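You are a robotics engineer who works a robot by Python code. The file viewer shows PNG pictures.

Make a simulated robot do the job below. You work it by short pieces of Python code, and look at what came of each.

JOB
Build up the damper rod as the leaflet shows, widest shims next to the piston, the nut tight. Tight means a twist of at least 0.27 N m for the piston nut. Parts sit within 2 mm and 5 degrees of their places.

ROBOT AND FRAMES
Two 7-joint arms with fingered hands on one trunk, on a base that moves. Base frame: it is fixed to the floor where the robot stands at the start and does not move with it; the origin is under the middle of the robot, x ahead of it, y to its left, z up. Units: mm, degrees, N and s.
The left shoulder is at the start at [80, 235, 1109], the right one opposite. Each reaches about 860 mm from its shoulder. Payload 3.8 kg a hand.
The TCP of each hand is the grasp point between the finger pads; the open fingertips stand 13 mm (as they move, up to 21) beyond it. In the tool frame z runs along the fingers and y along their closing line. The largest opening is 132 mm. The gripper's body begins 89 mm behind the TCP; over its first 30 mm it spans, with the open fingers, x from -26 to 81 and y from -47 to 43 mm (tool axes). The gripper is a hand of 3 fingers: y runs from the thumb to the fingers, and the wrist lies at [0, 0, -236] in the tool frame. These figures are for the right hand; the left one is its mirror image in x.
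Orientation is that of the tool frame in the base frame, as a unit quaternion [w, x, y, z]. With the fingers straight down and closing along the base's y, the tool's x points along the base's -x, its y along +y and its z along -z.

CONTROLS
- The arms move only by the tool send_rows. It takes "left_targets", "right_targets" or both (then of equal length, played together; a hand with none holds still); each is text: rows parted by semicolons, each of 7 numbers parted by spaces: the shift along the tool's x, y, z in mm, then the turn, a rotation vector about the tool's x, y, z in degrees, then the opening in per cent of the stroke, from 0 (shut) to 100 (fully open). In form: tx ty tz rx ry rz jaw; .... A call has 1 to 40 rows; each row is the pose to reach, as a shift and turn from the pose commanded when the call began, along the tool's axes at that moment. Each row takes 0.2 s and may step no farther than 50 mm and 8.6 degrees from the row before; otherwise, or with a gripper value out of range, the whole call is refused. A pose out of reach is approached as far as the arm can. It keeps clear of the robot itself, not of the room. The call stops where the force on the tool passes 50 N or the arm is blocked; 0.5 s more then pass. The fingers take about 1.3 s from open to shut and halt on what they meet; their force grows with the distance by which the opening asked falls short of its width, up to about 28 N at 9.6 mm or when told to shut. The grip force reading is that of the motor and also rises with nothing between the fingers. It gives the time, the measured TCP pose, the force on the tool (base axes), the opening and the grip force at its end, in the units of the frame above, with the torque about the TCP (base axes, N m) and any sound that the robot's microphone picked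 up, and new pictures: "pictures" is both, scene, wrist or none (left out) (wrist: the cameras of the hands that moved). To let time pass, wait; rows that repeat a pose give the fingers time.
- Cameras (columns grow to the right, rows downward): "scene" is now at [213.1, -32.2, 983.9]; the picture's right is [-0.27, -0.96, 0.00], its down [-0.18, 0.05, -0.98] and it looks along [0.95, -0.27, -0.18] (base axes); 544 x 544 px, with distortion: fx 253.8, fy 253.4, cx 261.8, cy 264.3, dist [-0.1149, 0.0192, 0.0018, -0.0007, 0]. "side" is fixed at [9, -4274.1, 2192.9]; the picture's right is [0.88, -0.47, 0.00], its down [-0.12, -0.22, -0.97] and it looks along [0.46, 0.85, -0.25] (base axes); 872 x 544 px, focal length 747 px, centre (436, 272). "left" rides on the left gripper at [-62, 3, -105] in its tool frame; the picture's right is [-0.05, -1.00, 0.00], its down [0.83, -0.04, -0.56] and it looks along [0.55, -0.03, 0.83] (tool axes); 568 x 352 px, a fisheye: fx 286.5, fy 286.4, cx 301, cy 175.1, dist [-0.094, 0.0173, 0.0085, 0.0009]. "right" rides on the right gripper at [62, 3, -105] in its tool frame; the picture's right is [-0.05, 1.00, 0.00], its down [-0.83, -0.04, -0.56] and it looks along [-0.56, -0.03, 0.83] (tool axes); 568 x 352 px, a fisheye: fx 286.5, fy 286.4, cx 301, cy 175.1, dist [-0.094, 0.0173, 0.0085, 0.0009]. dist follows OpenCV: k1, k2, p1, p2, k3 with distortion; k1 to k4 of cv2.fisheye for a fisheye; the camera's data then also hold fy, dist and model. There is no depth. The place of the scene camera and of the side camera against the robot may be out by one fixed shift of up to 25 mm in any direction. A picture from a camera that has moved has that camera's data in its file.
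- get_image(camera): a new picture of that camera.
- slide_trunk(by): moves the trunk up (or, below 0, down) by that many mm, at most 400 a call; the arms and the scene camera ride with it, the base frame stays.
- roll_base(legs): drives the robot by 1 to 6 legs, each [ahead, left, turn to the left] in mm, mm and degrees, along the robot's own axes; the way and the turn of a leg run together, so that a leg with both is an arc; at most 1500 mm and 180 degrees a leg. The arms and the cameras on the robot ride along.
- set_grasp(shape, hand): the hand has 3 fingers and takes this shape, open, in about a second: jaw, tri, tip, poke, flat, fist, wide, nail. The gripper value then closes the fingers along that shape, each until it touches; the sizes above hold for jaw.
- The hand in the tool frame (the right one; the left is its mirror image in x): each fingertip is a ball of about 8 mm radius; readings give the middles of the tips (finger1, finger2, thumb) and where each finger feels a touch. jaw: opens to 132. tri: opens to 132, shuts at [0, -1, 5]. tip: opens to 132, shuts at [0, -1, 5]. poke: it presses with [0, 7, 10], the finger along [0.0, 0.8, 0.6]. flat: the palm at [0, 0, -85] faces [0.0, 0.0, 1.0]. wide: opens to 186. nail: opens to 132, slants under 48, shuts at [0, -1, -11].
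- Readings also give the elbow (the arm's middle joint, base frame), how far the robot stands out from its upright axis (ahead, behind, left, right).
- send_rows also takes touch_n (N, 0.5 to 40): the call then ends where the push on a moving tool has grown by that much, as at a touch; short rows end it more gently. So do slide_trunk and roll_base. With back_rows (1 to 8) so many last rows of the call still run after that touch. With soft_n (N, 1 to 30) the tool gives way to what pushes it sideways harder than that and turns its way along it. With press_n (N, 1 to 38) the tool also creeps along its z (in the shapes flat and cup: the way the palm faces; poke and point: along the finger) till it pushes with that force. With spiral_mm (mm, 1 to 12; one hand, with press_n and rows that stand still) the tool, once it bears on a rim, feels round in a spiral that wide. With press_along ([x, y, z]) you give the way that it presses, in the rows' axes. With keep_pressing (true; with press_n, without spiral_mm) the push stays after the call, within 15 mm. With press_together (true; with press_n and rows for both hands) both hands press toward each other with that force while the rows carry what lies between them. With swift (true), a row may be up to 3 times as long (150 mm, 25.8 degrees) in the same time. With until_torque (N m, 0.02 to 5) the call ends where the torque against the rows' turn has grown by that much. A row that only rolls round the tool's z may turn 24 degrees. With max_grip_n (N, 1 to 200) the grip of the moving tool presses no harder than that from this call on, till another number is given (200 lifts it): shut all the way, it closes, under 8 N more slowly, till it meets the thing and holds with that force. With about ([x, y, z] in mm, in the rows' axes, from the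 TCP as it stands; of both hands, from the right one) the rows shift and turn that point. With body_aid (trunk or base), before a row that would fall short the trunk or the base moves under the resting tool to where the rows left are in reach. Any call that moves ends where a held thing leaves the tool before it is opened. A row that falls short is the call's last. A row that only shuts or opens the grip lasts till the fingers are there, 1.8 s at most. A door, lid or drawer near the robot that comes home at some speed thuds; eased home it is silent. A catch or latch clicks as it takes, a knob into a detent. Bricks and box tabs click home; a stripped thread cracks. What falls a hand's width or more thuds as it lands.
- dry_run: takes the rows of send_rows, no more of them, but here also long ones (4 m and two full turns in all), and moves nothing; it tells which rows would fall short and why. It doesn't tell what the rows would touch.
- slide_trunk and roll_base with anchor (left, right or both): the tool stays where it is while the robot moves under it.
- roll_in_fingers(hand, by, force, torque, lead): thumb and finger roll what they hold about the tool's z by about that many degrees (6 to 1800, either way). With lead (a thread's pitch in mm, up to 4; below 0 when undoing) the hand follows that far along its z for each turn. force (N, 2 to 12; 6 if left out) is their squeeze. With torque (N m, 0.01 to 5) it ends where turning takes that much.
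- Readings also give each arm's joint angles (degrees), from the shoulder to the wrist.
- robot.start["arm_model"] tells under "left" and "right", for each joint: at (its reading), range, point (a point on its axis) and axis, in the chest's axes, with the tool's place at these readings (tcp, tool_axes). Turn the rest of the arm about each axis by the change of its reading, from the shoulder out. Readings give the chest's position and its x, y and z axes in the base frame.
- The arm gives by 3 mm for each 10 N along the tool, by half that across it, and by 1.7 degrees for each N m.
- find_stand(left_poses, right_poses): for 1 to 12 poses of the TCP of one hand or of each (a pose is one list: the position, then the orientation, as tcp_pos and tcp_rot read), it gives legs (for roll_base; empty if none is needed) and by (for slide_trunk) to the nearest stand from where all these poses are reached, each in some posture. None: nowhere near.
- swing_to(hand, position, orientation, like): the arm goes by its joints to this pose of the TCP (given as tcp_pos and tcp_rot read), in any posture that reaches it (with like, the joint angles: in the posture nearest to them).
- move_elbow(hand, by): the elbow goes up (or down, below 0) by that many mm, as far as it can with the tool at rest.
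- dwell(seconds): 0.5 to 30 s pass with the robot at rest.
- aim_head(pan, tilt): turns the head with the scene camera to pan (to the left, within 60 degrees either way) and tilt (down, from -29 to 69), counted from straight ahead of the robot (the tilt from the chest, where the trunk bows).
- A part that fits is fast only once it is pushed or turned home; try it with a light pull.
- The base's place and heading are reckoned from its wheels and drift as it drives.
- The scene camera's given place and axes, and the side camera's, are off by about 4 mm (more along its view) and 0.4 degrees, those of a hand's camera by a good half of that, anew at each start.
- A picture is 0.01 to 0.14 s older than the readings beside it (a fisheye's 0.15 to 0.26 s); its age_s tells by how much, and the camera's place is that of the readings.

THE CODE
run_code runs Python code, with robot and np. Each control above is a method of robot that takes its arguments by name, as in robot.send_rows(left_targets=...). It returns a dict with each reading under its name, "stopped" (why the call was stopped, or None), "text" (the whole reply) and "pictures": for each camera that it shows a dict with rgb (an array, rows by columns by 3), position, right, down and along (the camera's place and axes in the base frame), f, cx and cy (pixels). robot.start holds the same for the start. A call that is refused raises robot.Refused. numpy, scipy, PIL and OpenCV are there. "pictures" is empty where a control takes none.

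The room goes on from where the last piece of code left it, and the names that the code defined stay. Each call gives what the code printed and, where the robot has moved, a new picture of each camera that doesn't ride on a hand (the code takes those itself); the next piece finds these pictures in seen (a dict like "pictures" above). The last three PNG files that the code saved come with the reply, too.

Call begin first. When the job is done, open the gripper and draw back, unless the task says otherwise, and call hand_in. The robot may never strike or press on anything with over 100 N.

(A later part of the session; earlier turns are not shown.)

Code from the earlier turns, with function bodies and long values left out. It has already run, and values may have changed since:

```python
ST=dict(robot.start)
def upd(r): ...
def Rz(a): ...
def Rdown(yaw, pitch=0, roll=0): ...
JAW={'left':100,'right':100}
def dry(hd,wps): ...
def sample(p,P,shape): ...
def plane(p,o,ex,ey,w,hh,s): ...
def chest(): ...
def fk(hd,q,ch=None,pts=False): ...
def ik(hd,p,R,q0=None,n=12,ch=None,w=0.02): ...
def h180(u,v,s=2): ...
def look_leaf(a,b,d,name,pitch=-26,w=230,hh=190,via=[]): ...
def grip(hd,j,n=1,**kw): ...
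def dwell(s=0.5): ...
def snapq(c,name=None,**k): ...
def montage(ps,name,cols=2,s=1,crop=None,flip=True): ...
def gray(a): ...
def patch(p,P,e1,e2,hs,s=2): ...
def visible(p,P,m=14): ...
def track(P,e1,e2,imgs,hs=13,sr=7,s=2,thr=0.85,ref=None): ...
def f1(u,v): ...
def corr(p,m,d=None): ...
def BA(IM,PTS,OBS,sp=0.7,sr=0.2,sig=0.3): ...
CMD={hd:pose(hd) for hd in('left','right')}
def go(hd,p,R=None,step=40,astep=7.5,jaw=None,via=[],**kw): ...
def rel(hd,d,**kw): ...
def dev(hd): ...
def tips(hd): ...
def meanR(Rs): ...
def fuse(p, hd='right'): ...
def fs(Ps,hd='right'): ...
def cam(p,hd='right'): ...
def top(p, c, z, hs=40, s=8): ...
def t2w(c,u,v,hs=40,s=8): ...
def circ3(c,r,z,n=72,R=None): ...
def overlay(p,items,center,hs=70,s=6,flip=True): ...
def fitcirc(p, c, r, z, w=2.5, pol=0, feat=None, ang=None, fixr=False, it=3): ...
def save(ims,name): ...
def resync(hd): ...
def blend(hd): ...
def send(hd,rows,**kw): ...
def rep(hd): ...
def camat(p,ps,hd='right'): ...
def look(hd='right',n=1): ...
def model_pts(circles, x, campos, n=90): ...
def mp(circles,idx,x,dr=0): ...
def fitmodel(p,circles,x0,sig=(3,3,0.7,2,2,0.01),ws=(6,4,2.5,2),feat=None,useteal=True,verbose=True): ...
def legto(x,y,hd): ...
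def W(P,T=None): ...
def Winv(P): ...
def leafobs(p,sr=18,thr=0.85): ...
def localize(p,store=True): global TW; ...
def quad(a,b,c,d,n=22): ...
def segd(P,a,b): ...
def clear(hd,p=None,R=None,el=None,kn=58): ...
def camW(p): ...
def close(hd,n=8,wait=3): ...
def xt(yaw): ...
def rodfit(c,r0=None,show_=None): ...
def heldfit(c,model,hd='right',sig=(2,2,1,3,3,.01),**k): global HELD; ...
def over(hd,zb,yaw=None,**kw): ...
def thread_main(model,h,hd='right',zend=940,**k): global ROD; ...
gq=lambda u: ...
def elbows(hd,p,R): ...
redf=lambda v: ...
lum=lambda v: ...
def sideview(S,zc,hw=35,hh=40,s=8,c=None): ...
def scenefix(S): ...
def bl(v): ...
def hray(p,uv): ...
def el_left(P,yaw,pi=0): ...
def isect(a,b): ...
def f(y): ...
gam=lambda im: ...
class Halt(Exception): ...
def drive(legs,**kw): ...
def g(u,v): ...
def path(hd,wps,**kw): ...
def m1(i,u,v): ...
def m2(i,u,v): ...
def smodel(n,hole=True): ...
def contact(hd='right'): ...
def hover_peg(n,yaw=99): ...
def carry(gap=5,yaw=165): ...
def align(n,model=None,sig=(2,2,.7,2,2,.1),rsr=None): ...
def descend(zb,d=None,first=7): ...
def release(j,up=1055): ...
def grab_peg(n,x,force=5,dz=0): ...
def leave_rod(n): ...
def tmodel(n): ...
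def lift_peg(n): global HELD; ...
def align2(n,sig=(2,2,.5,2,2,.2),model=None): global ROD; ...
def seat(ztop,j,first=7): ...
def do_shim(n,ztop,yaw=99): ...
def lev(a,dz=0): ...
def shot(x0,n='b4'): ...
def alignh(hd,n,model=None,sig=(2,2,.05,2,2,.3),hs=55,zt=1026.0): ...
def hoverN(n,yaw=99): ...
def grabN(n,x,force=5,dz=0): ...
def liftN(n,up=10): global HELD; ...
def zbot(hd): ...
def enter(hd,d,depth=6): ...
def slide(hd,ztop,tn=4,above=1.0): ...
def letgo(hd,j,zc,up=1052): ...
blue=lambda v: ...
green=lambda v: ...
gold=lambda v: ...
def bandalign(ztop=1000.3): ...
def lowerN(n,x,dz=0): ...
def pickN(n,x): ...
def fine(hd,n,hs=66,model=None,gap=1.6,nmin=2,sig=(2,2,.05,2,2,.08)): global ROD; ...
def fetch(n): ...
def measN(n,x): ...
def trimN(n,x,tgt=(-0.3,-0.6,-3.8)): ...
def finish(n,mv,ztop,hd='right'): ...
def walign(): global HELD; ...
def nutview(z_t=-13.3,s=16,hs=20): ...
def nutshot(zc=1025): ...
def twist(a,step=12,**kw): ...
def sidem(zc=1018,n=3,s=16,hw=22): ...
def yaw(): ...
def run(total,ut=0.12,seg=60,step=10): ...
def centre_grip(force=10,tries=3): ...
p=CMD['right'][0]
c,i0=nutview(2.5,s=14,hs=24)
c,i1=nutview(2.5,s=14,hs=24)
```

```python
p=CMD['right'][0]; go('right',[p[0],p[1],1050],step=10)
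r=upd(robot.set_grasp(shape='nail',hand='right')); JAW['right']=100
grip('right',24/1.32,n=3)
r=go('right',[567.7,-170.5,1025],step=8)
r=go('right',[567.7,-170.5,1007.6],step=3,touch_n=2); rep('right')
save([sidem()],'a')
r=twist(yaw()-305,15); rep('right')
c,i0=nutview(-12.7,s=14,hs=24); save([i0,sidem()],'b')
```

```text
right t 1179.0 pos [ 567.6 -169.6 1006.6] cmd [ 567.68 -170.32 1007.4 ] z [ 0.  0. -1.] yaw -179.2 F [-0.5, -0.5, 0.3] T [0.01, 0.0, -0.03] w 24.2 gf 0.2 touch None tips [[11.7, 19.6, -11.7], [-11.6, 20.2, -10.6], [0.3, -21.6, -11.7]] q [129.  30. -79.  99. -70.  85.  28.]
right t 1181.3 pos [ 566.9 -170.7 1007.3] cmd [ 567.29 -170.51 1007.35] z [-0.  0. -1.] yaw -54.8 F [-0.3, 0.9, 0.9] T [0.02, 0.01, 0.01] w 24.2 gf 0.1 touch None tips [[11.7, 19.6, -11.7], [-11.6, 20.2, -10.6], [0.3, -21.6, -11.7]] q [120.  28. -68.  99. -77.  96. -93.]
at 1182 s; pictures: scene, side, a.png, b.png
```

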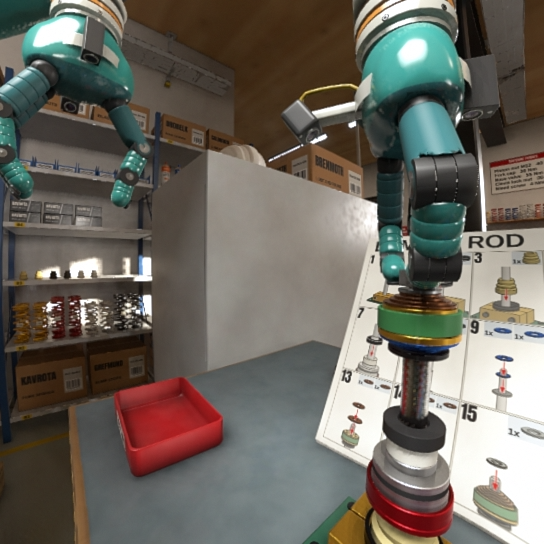

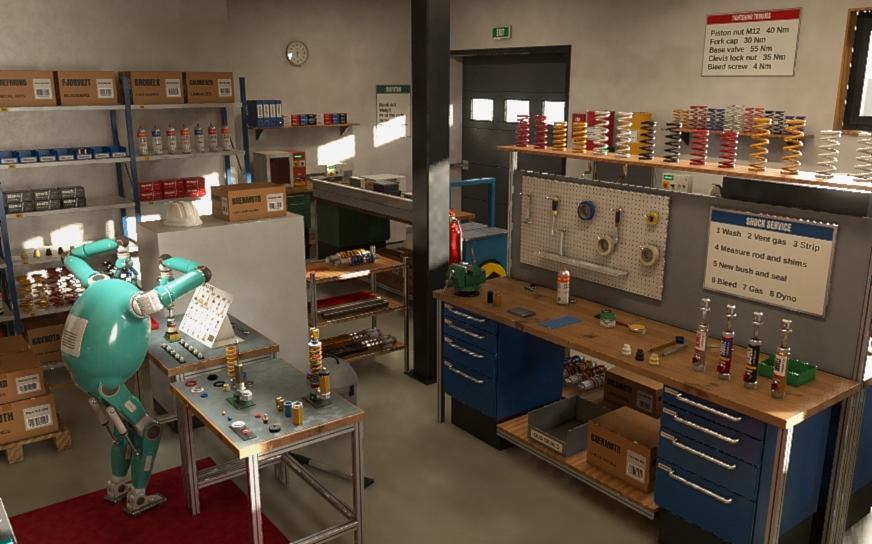

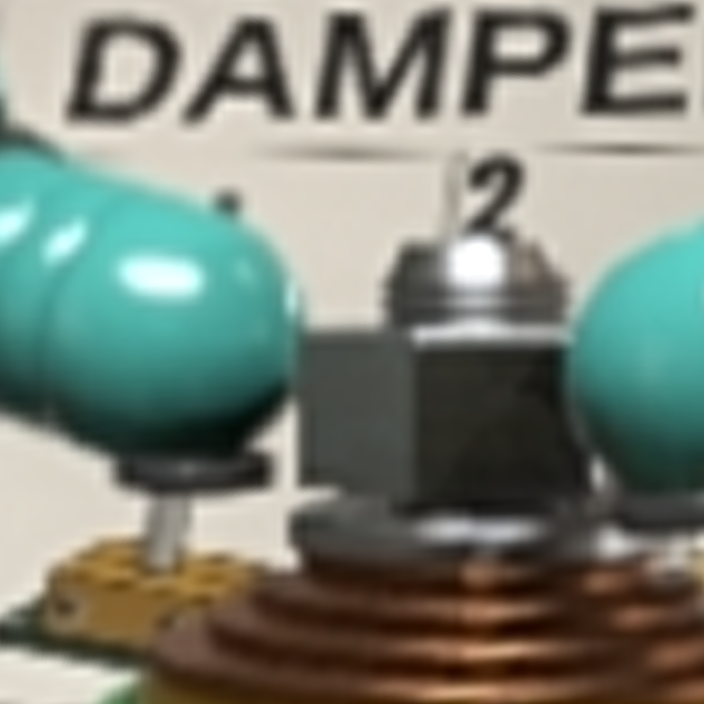

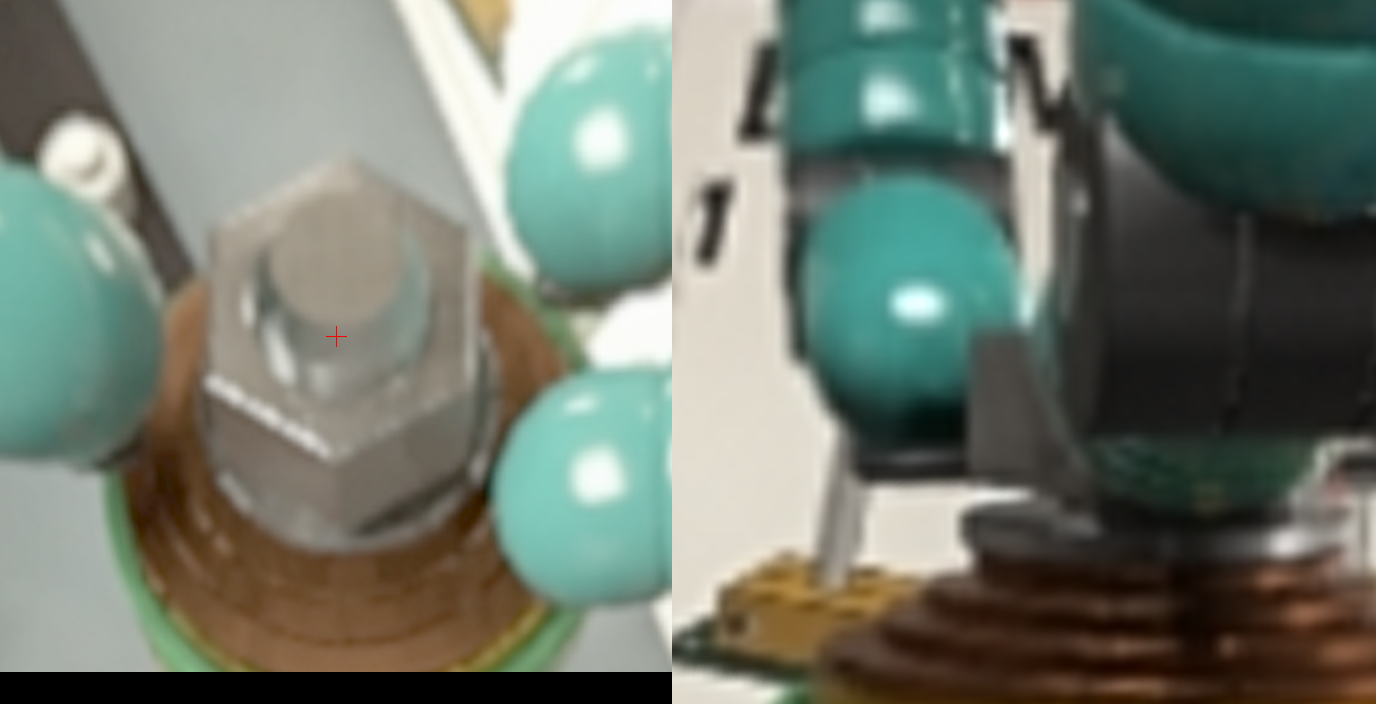

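```python
R=CMD['right'][1]; rel('right',-1.3*R[:,0]+[0,0,0.4])
centre_grip(10)
done,hit=run(240,ut=0.12,step=7.5); print(done,hit,yaw())
c,i0=nutview(-12.3,s=14,hs=24); save([i0,sidem()],'a')
```

```text
right t 1184.1 pos [ 567.8 -171.8 1007.6] cmd [ 567.89 -171.48 1007.83] z [-0.  0. -1.] yaw -55.0 F [1.5, -0.3, 0.3] T [0.0, -0.01, 0.0] w 11.2 gf 6.5 touch [[6.6, 8.6, -9.4], [-5.5, 5.7, -6.7], [0.1, -11.1, -13.5]] tips [[11.9, 13.2, -11.9], [-12.7, 10.9, -10.7], [0.4, -18.0, -12.7]] q [120.  28. -68.  99. -77.  96. -93.]
dx -0.8041958041958038 Ftool [-1.11  1.05 -0.3 ]
right t 1187.6 pos [ 567.6 -171.2 1008.3] cmd [ 567.54 -171.17 1007.92] z [-0.  0. -1.] yaw -55.0 F [-0.1, -0.8, -0.1] T [0.01, -0.03, 0.01] w 10.8 gf 8.5 touch [[7.7, 8.3, -6.4], [-6.9, 6.1, -6.1], [-0.3, -9.3, -11.9]] tips [[12.1, 12.7, -11.3], [-12.1, 11.0, -11.5], [-0.1, -16.5, -11.9]] q [120.  28. -68.  99. -77.  96. -93.]
dx -0.5944055944055942 Ftool [-0.6  -0.54  0.1 ]
right t 1190.8 pos [ 567.1 -171.3 1008.2] cmd [ 567.33 -170.82 1007.98] z [-0. -0. -1.] yaw -55.0 F [-1.7, -1.9, 0.4] T [0.03, -0.05, 0.0] w 10.0 gf 9.7 touch [[6.4, 8.3, -8.4], [-7.0, 6.8, -6.2], [0.5, -9.0, -11.9]] tips [[11.8, 11.9, -10.5], [-11.6, 11.9, -10.5], [-0.2, -15.9, -12.8]] q [120.  28. -68.  99. -77.  96. -93.]
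dx 0.0 Ftool [-0.58 -2.48 -0.4 ]
turned 60 F [-0.9, -0.1, -0.5] T [-0.02, 0.02, 0.02] pos [ 566.8 -170.5 1006.7] w 10.0 [[5.9, 9.0, -8.6], [-7.4, 8.0, -6.0], [-0.4, -8.7, -11.6]]
turned 120 F [-2.2, 0.7, 0.3] T [-0.02, 0.02, 0.04] pos [ 566.6 -170.1 1006.1] w 10.3 [[5.9, 9.4, -7.7], [-6.8, 6.7, -6.3], [0.5, -8.3, -12.0]]
turned 180 F [0.5, 1.6, -0.2] T [0.02, -0.02, 0.04] pos [ 568.2 -169.2 1007.2] w 10.3 [[7.2, 9.2, -6.8], [-7.0, 8.5, -5.6], [-0.4, -9.0, -12.6]]
turned 240 F [1.9, -1.6, -0.1] T [0.04, 0.01, 0.02] pos [ 568.4 -169.6 1006.8] w 10.1 [[7.1, 8.8, -8.0], [-7.2, 7.2, -7.0], [-0.2, -8.9, -11.4]]
239.96924153152366 False 65.06124241260368
at 1201 s; pictures: scene, side, a.png
```

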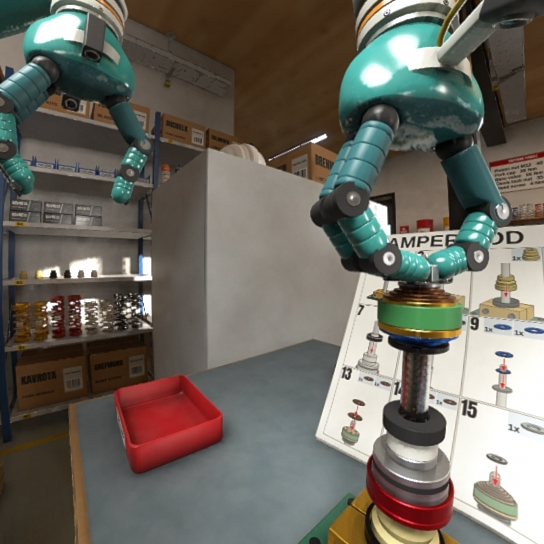

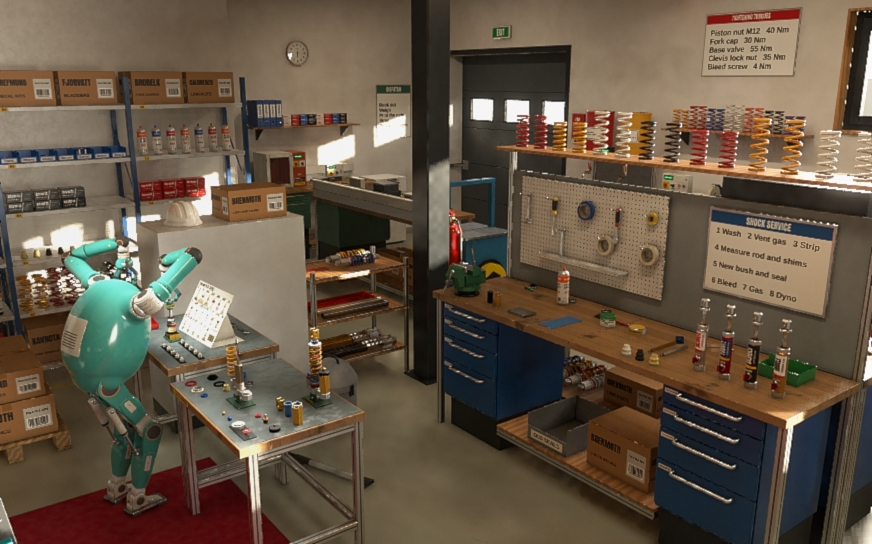

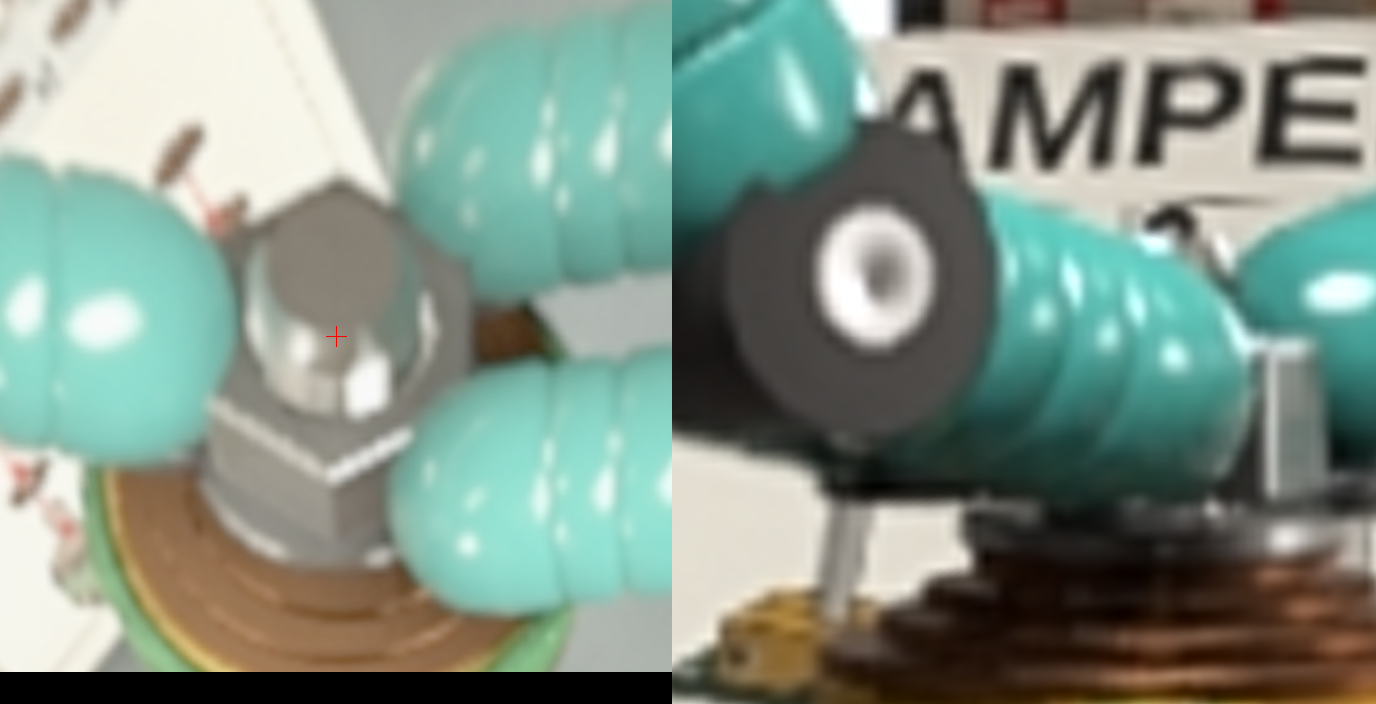

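```python
grip('right',24/1.32,n=3); dwell(0.5)
r=twist(yaw()-187,15) ; dwell(0.5); i0=sidem()
r=twist(-60,15); print(yaw())
r=go('right',[567.4,-170.4,1007.0],step=1,touch_n=2)
centre_grip(12)
done,hit=run(150,ut=0.12,seg=30,step=4); print(done,hit,yaw()); rep('right')
c,i1=nutview(-12.0,s=12,hs=24); save([i0,i1,sidem()],'a')
```

```text
247.2715431179809
right t 1210.4 pos [ 567.3 -170.3 1005.5] cmd [ 567.2  -170.33 1006.5 ] z [-0. -0. -1.] yaw -112.8 F [1.4, -0.4, 0.6] T [-0.01, 0.0, -0.01] w 14.0 gf 11.6 touch [[7.3, 10.1, -3.2], [-7.1, 10.9, -3.5], [1.3, -10.9, -4.1]] tips [[11.9, 15.3, -9.9], [-11.9, 15.0, -11.1], [-0.4, -17.2, -11.9]] q [123.  29. -72. 100. -75.  92. -36.]
dx -0.10489510489510515 Ftool [ 0.17  1.44 -0.6 ]
turned 30 F [0.0, 0.2, -0.1] T [0.01, -0.01, 0.01] pos [ 567.3 -170.9 1007.1] w 13.4 [[7.3, 10.4, -2.6], [-7.0, 10.1, -2.9], [0.8, -11.0, -4.9]]
turned 60 F [1.3, 2.5, -1.2] T [0.0, 0.03, 0.0] pos [ 567.3 -170.9 1007.1] w 13.2 [[6.7, 9.8, -2.9], [-6.7, 9.0, -2.9], [1.4, -12.0, -5.5]]
turned 90 F [0.5, 0.0, 0.1] T [-0.05, 0.03, 0.02] pos [ 567.7 -170.4 1005.8] w 13.6 [[6.9, 9.1, -2.6], [-7.2, 8.5, -2.7], [1.5, -10.4, -5.3]]
turned 120 F [0.4, 0.3, -0.4] T [0.02, 0.02, 0.04] pos [ 568.  -170.4 1006. ] w 13.6 [[6.7, 9.7, -3.0], [-7.5, 9.0, -2.9], [0.7, -11.1, -6.3]]
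turned 150 F [3.8, 1.2, 0.0] T [-0.03, 0.05, 0.01] pos [ 568.1 -170.5 1005.8] w 13.6 [[6.7, 9.2, -2.9], [-7.2, 9.3, -2.9], [0.4, -11.8, -6.1]]
149.97600330910248 False 97.25751548896088
right t 1222.3 pos [ 568.2 -170.5 1005.8] cmd [ 568.36 -170.18 1005.81] z [ 0. -0. -1.] yaw 97.2 F [2.7, -2.3, 0.0] T [-0.02, 0.01, 0.01] w 13.6 gf 12.4 touch [[6.5, 9.9, -3.2], [-7.1, 8.9, -3.1], [1.2, -12.1, -6.0]] tips [[11.9, 15.3, -9.9], [-11.9, 14.0, -10.0], [-0.1, -18.3, -11.8]] q [138.  31. -88. 100. -63.  78. 108.]
at 1223 s; pictures: scene, side, a.png
```

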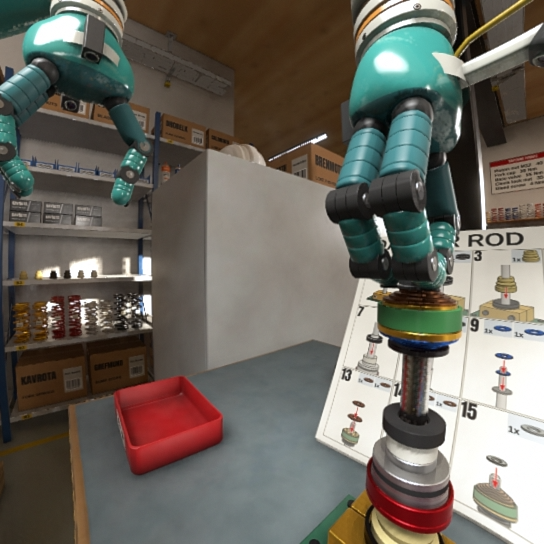

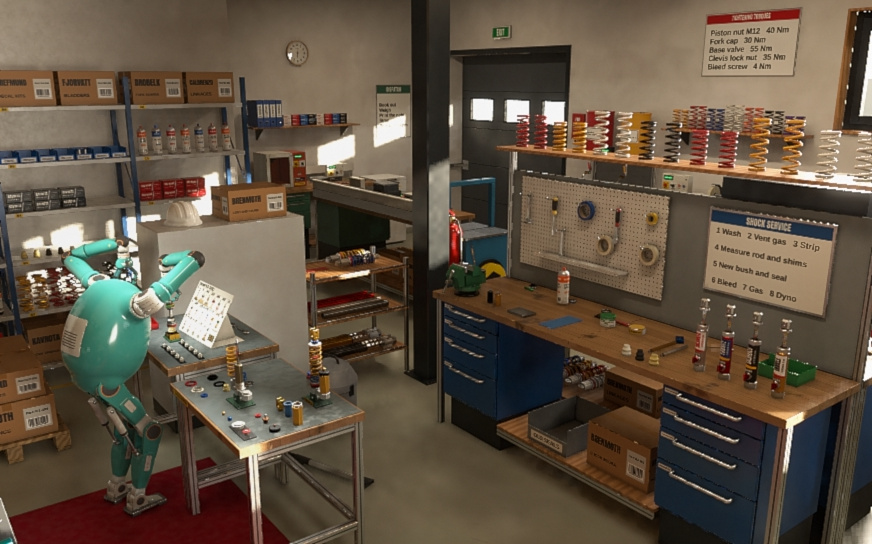

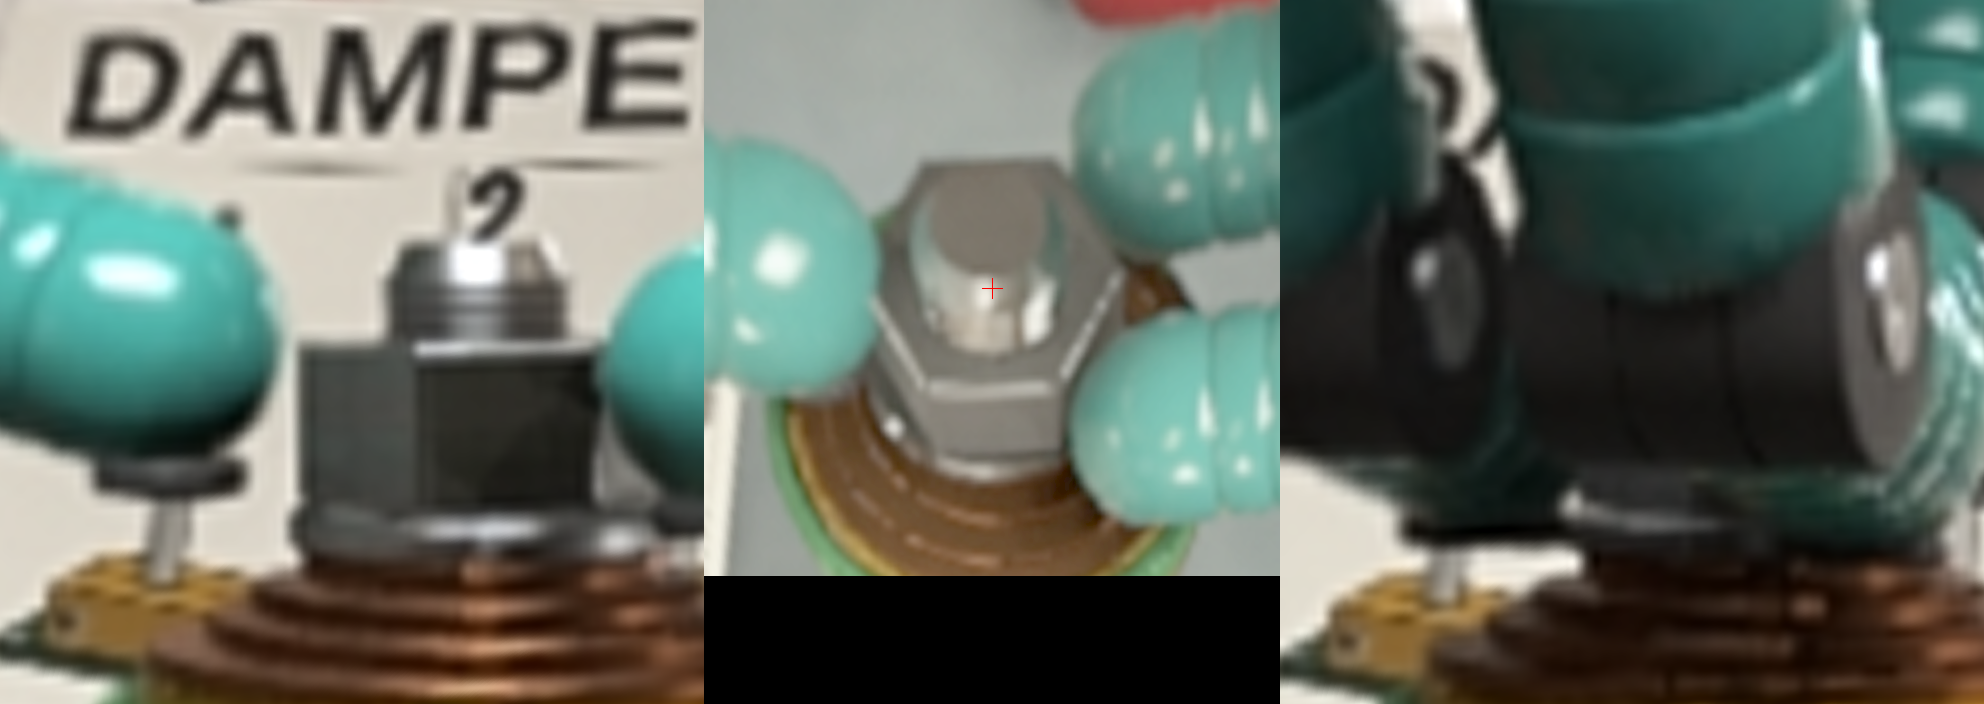

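```python
grip('right',24/1.32,n=3); dwell(0.5)
rel('right',[0,0,2]); r=twist(yaw()-247.3,15)
r=go('right',[567.4,-170.4,1007.6],step=1,touch_n=2); rep('right')
centre_grip(12)
c,i1=nutview(-11.4,s=14,hs=24); save([i1,sidem()],'a')
```

```text
right t 1228.3 pos [ 567.4 -169.2 1006.3] cmd [ 567.4  -170.   1007.17] z [-0.  0. -1.] yaw -112.7 F [-0.2, 0.1, -0.3] T [0.02, 0.01, 0.01] w 23.3 gf 0.1 touch None tips [[12.1, 20.2, -10.9], [-12.6, 19.6, -9.7], [0.2, -20.9, -12.9]] q [124.  29. -72. 100. -74.  92. -36.]
right t 1230.2 pos [ 567.7 -169.6 1006. ] cmd [ 567.4  -170.   1007.17] z [ 0. -0. -1.] yaw -112.7 F [1.3, -1.5, 0.7] T [-0.01, -0.05, 0.02] w 11.9 gf 8.0 touch [[6.4, 7.7, -6.1], [-6.9, 8.8, -3.8], [0.4, -9.1, -11.7]] tips [[13.1, 12.3, -10.5], [-12.7, 14.3, -10.1], [0.1, -17.0, -11.7]] q [124.  29. -72. 100. -74.  92. -36.]
dx 0.6993006993006994 Ftool [-0.88  1.78 -0.7 ]
right t 1233.9 pos [ 566.4 -171.6 1007.3] cmd [ 567.14 -170.64 1007.02] z [ 0.  0. -1.] yaw -112.7 F [1.0, -1.0, 0.5] T [0.02, -0.03, 0.03] w 9.8 gf 12.3 touch [[6.9, 10.3, -5.6], [-6.6, 5.9, -8.7], [0.0, -8.8, -12.0]] tips [[12.1, 14.6, -10.5], [-12.0, 9.2, -9.6], [0.3, -15.0, -12.3]] q [124.  29. -72. 100. -74.  92. -36.]
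dx -1.8881118881118883 Ftool [-0.54  1.31 -0.5 ]
right t 1237.8 pos [ 565.3 -168.9 1007.2] cmd [ 567.32 -169.26 1007.16] z [-0.  0. -1.] yaw -112.7 F [-1.8, -0.2, -0.7] T [-0.01, -0.06, -0.01] w 10.4 gf 8.2 touch [[7.4, 7.6, -6.3], [-7.3, 10.1, -10.1], [0.2, -7.9, -12.2]] tips [[12.3, 11.7, -11.2], [-12.3, 12.7, -9.9], [-0.3, -15.2, -11.6]] q [124.  29. -72.  99. -74.  92. -36.]
dx 0.3496503496503497 Ftool [-0.88 -1.58  0.7 ]
at 1239 s; pictures: scene, side, a.png
```

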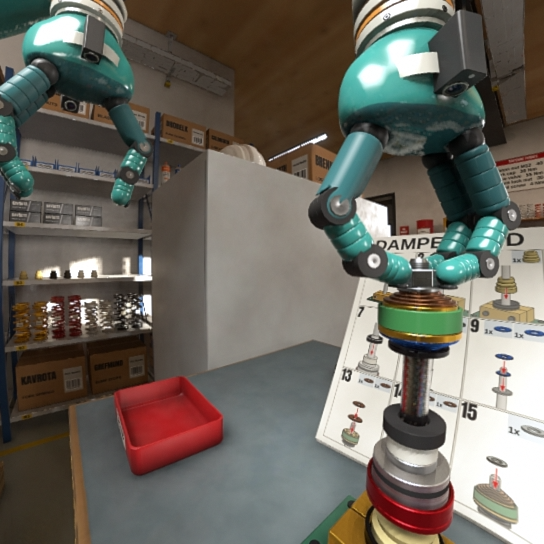

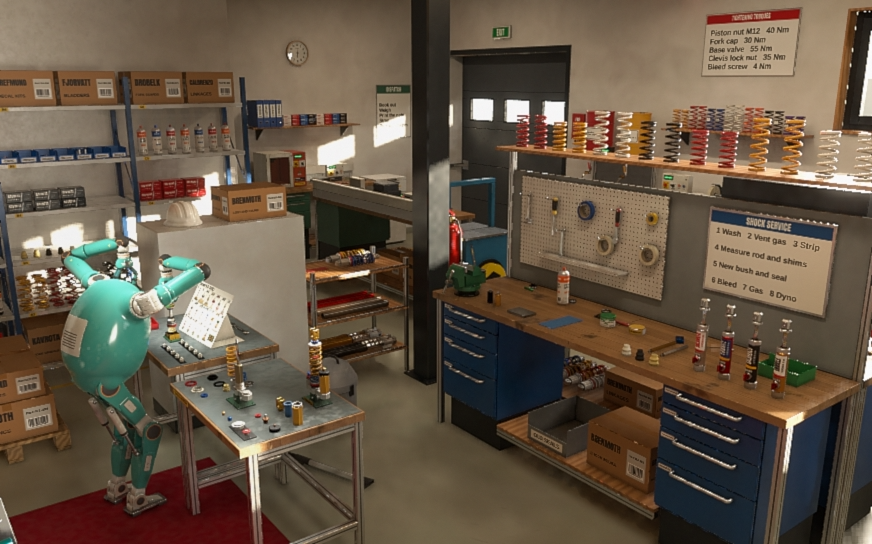

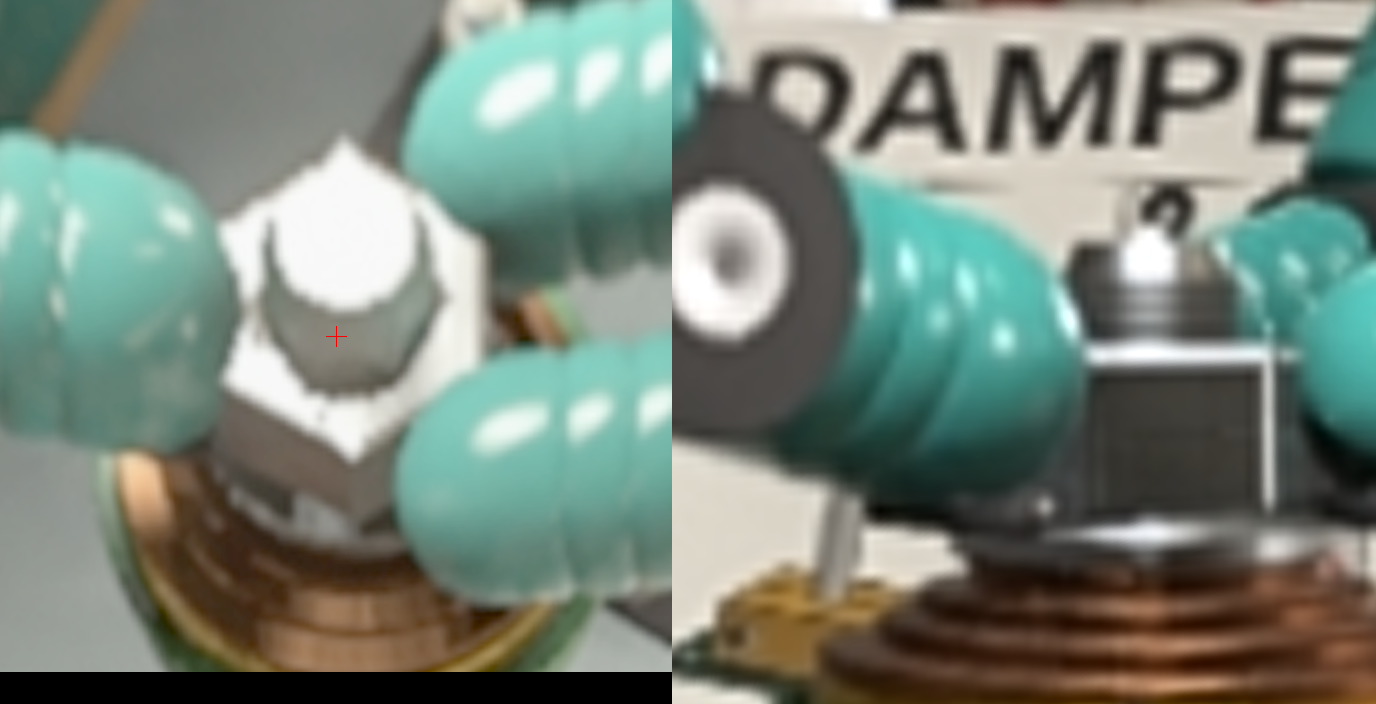

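```python
import inspect
print(run(150,ut=0.12,seg=30,step=4))
print(yaw(), ST['right_joint angles'])
c,im=nutview(-11.5)
save([im],'nut_a.png')
```

```text
turned 30 F [0.7, -0.6, 0.0] T [0.02, -0.03, 0.03] pos [ 567.9 -169.  1007.4] w 10.0 [[6.7, 8.0, -5.6], [-6.8, 9.1, -5.3], [0.6, -7.8, -12.1]]
turned 60 F [2.3, 1.4, -0.7] T [-0.05, -0.03, 0.03] pos [ 567.5 -169.3 1006.8] w 10.1 [[7.2, 6.4, -5.7], [-7.3, 9.1, -5.7], [0.2, -8.1, -12.0]]
turned 90 F [3.6, 0.0, 0.8] T [-0.08, 0.05, 0.04] pos [ 568.  -169.8 1006.7] w 10.0 [[6.7, 6.4, -5.4], [-8.0, 9.2, -5.0], [0.7, -9.3, -11.9]]
turned 120 F [2.9, -3.9, 0.8] T [-0.03, 0.03, 0.09] pos [ 568.2 -171.2 1006.3] w 10.0 [[7.0, 7.3, -4.9], [-7.7, 8.8, -5.0], [-0.1, -8.2, -11.4]]
turned 150 F [2.8, -2.6, -0.8] T [-0.04, -0.01, 0.07] pos [ 568.3 -170.7 1006.8] w 10.1 [[7.4, 6.8, -5.0], [-6.3, 9.3, -4.0], [0.1, -8.4, -10.6]]
(np.float64(149.91270982563725), False)
97.36244415564394 [138.0, 31.8, -88.6, 99.8, -62.5, 77.4, 108.2]
at 1250 s; pictures: scene, side, nut_a.png.png
```

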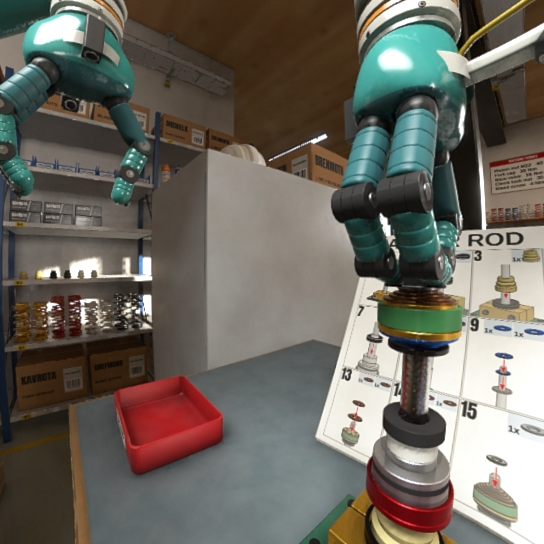

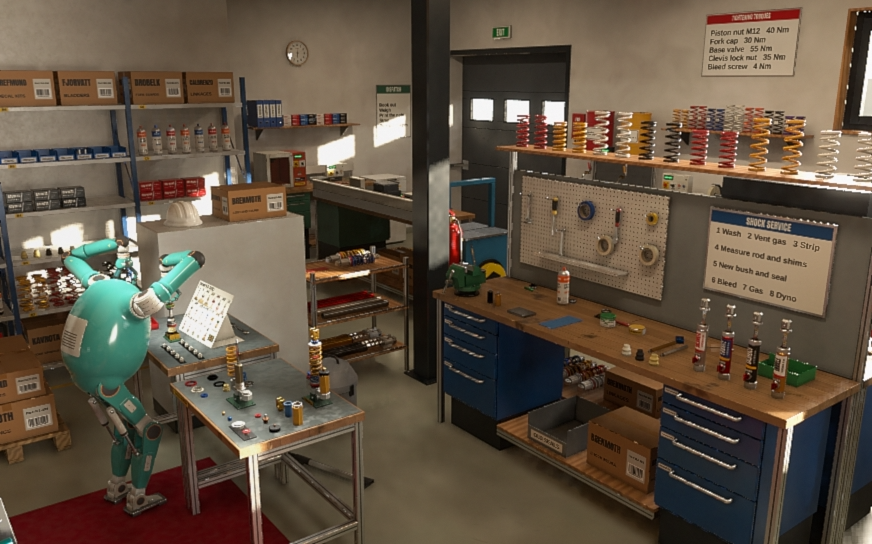

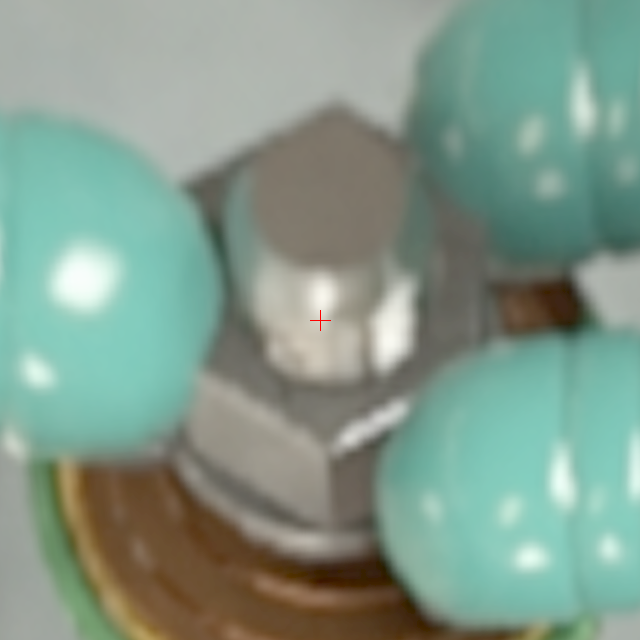

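```python
print(run(36,ut=0.12,seg=12,step=3))
print(yaw(), ST['right_joint angles'])
r=robot.dwell(seconds=1.0); print(r['text'])
c,im=nutview(-11.5)
save([im],'nut_a')
```

```text
turned 12 F [-1.5, -2.8, -0.1] T [-0.05, 0.02, 0.13] pos [ 568.3 -171.  1006.8] w 10.0 [[6.7, 6.8, -4.8], [-7.1, 9.2, -5.1], [-0.4, -9.1, -10.3]]
turned 24 F [-1.1, -3.7, -0.1] T [0.04, 0.02, 0.1] pos [ 568.  -171.2 1006.7] w 10.0 [[7.3, 7.2, -4.4], [-7.9, 8.5, -5.9], [0.2, -9.4, -10.3]]
turned 36 F [-1.4, -3.1, -0.1] T [0.0, 0.06, 0.1] pos [ 569.2 -173.2 1005.9] w 10.0 [[6.6, 6.5, -4.8], [-8.6, 8.4, -5.5], [0.7, -8.7, -9.5]]
(np.float64(36.00000419373862), False)
61.28094935499582 [142.1, 31.9, -93.5, 99.9, -58.6, 73.4, 142.1]
time: 1255.3
left_tcp_pos: [380.6, 18.9, 1094.8]
left_tcp_rot: [0.0, 0.786, -0.618, -0.001]
left_force: [0.1, -0.5, -0.1]
left_mean force: [0.0, 0.02, 0.1]
left_ft_torque: [0.0, 0.02, 0.04]
left_grip_width: 61.5
left_finger_force: 0.0
left_shape: jaw
left_fingertips: [[-12.5, 39.4, 5.3], [11.9, 38.7, 4.8], [-0.1, -39.7, 4.3]]
left_joint angles: [120.2, 115.7, -61.7, 135.0, -51.0, 104.8, 43.7]
left_elbow: [122.0, 140.6, 1236.0]
right_tcp_pos: [569.2, -173.3, 1005.9]
right_tcp_rot: [-0.001, -0.509, 0.861, 0.0]
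right_force: [0.3, 0.3, -0.8]
right_mean force: [-0.42, -0.79, -0.08]
right_ft_torque: [-0.02, 0.04, 0.09]
right_grip_width: 10.0
right_finger_force: 11.8
right_shape: nail
right_fingertips: [[12.3, 11.7, -11.2], [-12.3, 12.7, -9.9], [-0.3, -15.2, -11.6]]
right_touch: [[7.0, 7.2, -6.4], [-8.1, 8.8, -4.8], [-0.4, -8.5, -11.0]]
right_joint angles: [142.0, 31.9, -93.5, 99.9, -58.6, 73.5, 142.0]
right_elbow: [659.5, -447.9, 1312.8]
trunk travel left (down, up): [-422.0, 60.0]
robot x, y, heading: [263.3, -393.2, 23.1]
stands out: [431.0, 280.0, 616.0, 297.0]
chest position: [284.0, -380.4, 1124.0]
chest axes: [[0.8604, 0.3657, -0.3549], [-0.3912, 0.9203, 0.0], [0.3267, 0.1388, 0.9349]]
head pan, tilt: [36.1, 0.0]
stops so far: 2
at 1256 s; pictures: scene, side, nut_a.png
```

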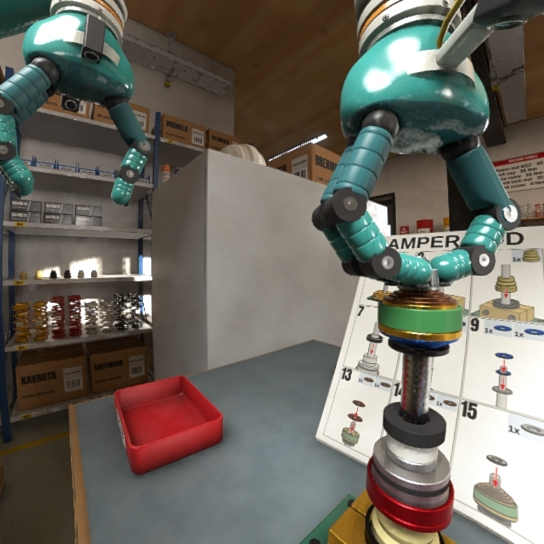

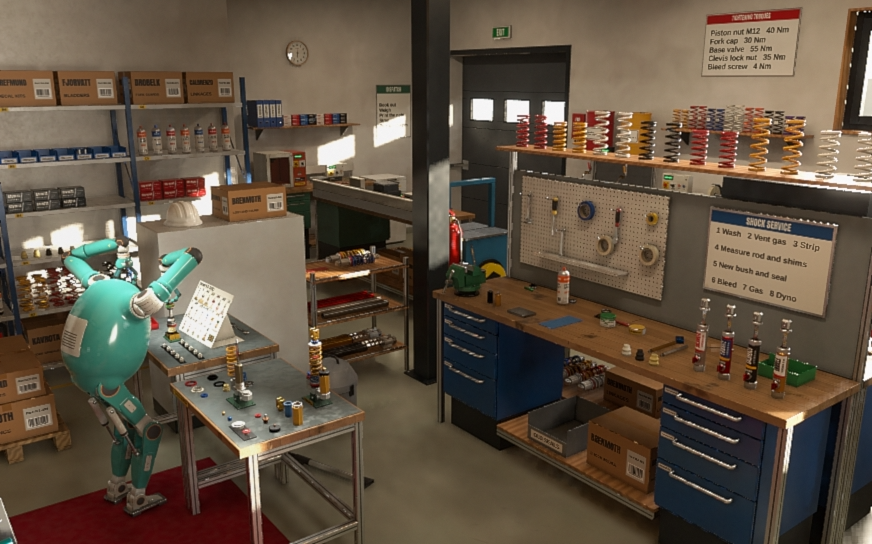

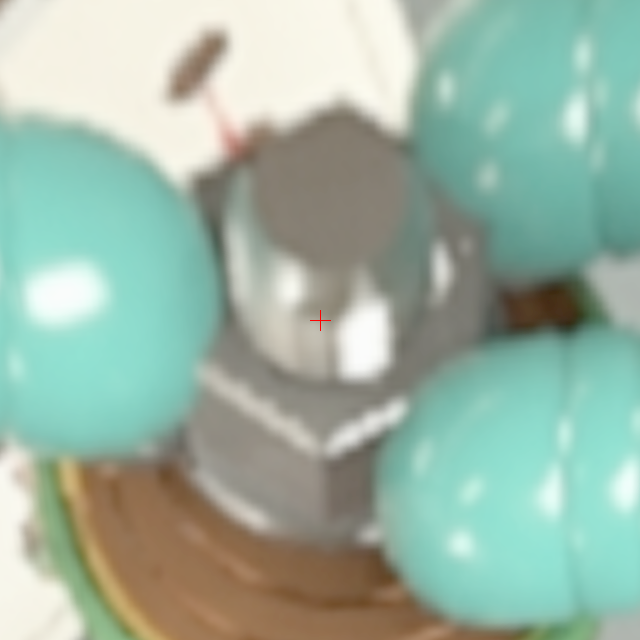

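```python
print(CMD['right'][0], yaw())
grip('right',28/1.32,n=3); rep('right')
rel('right',[0,0,2.0])
rep('right')
c,im=nutview(-11.5)
save([im,sidem()],'nut_a')
```

```text
[ 568.48 -172.1  1006.48] 61.28094935499582
right t 1257.4 pos [ 569.  -173.1 1005.9] cmd [ 568.48 -172.1  1006.48] z [ 0.  0. -1.] yaw 61.1 F [0.1, 0.6, 0.3] T [0.03, 0.0, 0.0] w 29.6 gf 0.1 touch None tips [[11.8, 21.3, -11.1], [-11.9, 23.5, -11.7], [-0.2, -23.5, -11.1]] q [142.  32. -94. 100. -59.  73. 142.]
right t 1257.9 pos [ 567.5 -170.7 1009.5] cmd [ 568.29 -171.82 1008.69] z [ 0.  0. -1.] yaw 61.1 F [-0.4, 0.6, 0.2] T [-0.01, 0.02, 0.01] w 29.7 gf 0.1 touch None tips [[11.8, 21.3, -11.1], [-12.4, 21.9, -12.2], [-0.2, -23.5, -11.1]] q [142.  32. -93. 100. -58.  74. 142.]
at 1258 s; pictures: scene, side, nut_a.png
```

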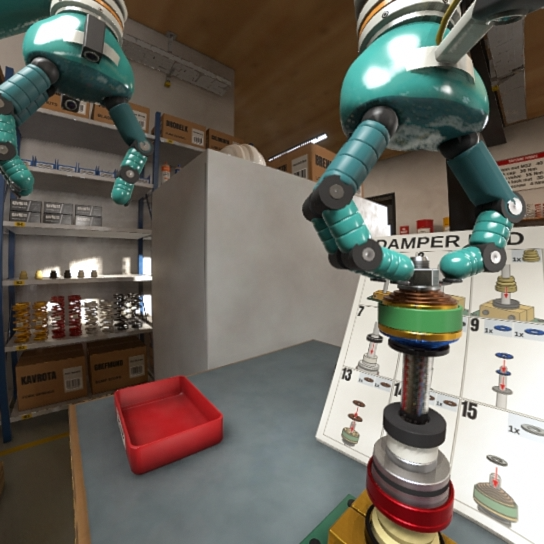

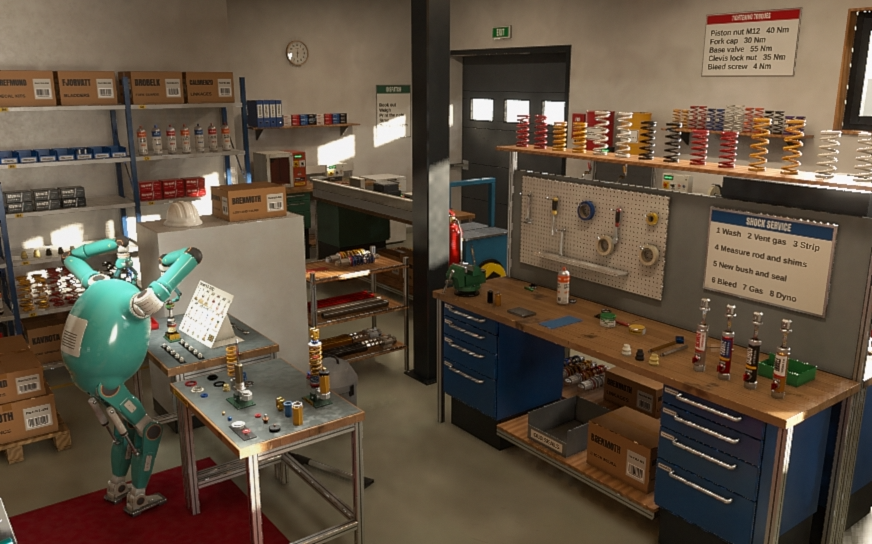

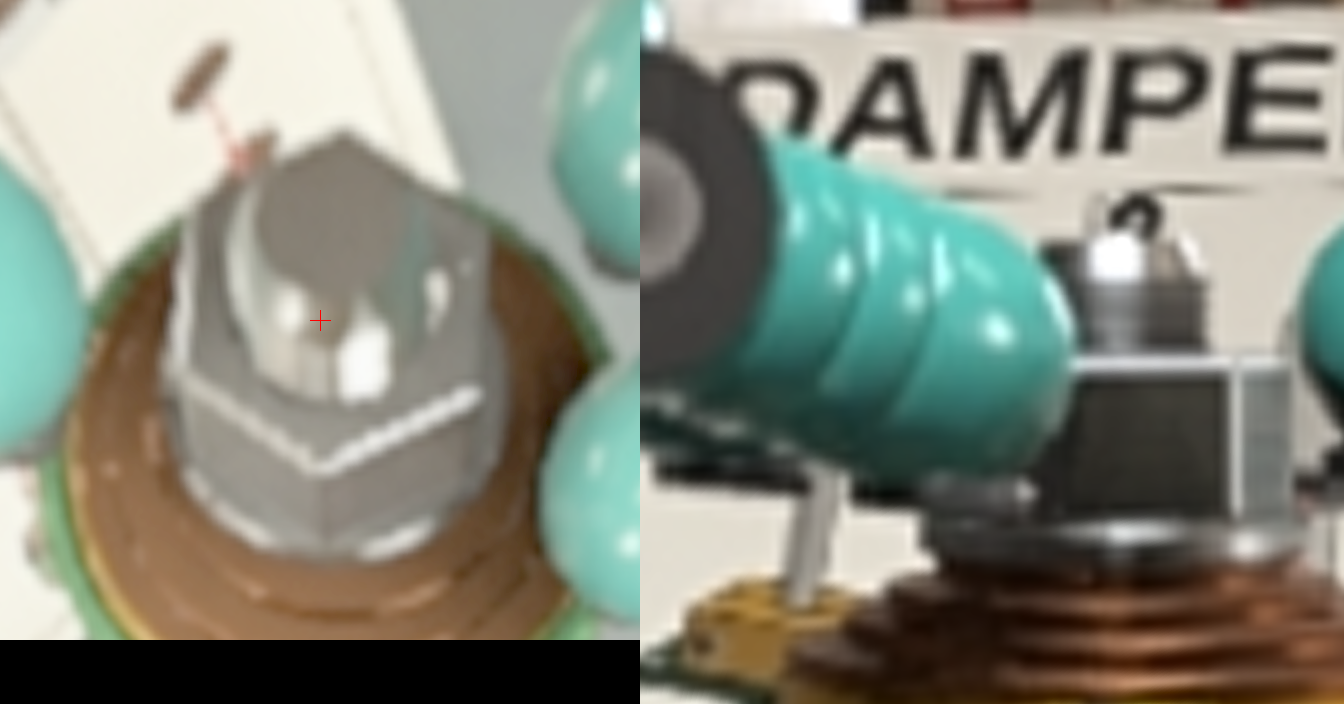

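```python
r=twist(-180,15)
assert not r['stopped']
rep('right')
r=go('right',np.array([567.4,-169.5,1007.5]),Rdown(241.3),step=1.0,touch_n=3)
rep('right')
c,im=nutview(-11.5)
save([im,sidem()],'nut_a')
```

```text
right t 1261.2 pos [ 567.6 -170.7 1009.7] cmd [ 567.94 -171.26 1009.19] z [-0. -0. -1.] yaw -118.7 F [1.2, -1.0, 0.6] T [-0.01, -0.05, -0.03] w 29.7 gf 0.0 touch None tips [[11.8, 21.3, -11.1], [-12.4, 21.9, -12.2], [-0.2, -23.5, -11.1]] q [124.  29. -72. 100. -74.  92. -30.]
right t 1262.0 pos [ 567.9 -170.1 1007. ] cmd [ 567.57 -169.7  1007.33] z [-0.  0. -1.] yaw -118.9 F [-0.3, 0.0, 0.4] T [0.0, 0.0, 0.0] w 29.7 gf 0.0 touch None tips [[11.8, 21.3, -11.1], [-12.4, 21.9, -12.2], [-0.2, -23.5, -11.1]] q [124.  29. -72.  99. -74.  92. -30.]
at 1263 s; pictures: scene, side, nut_a.png
```

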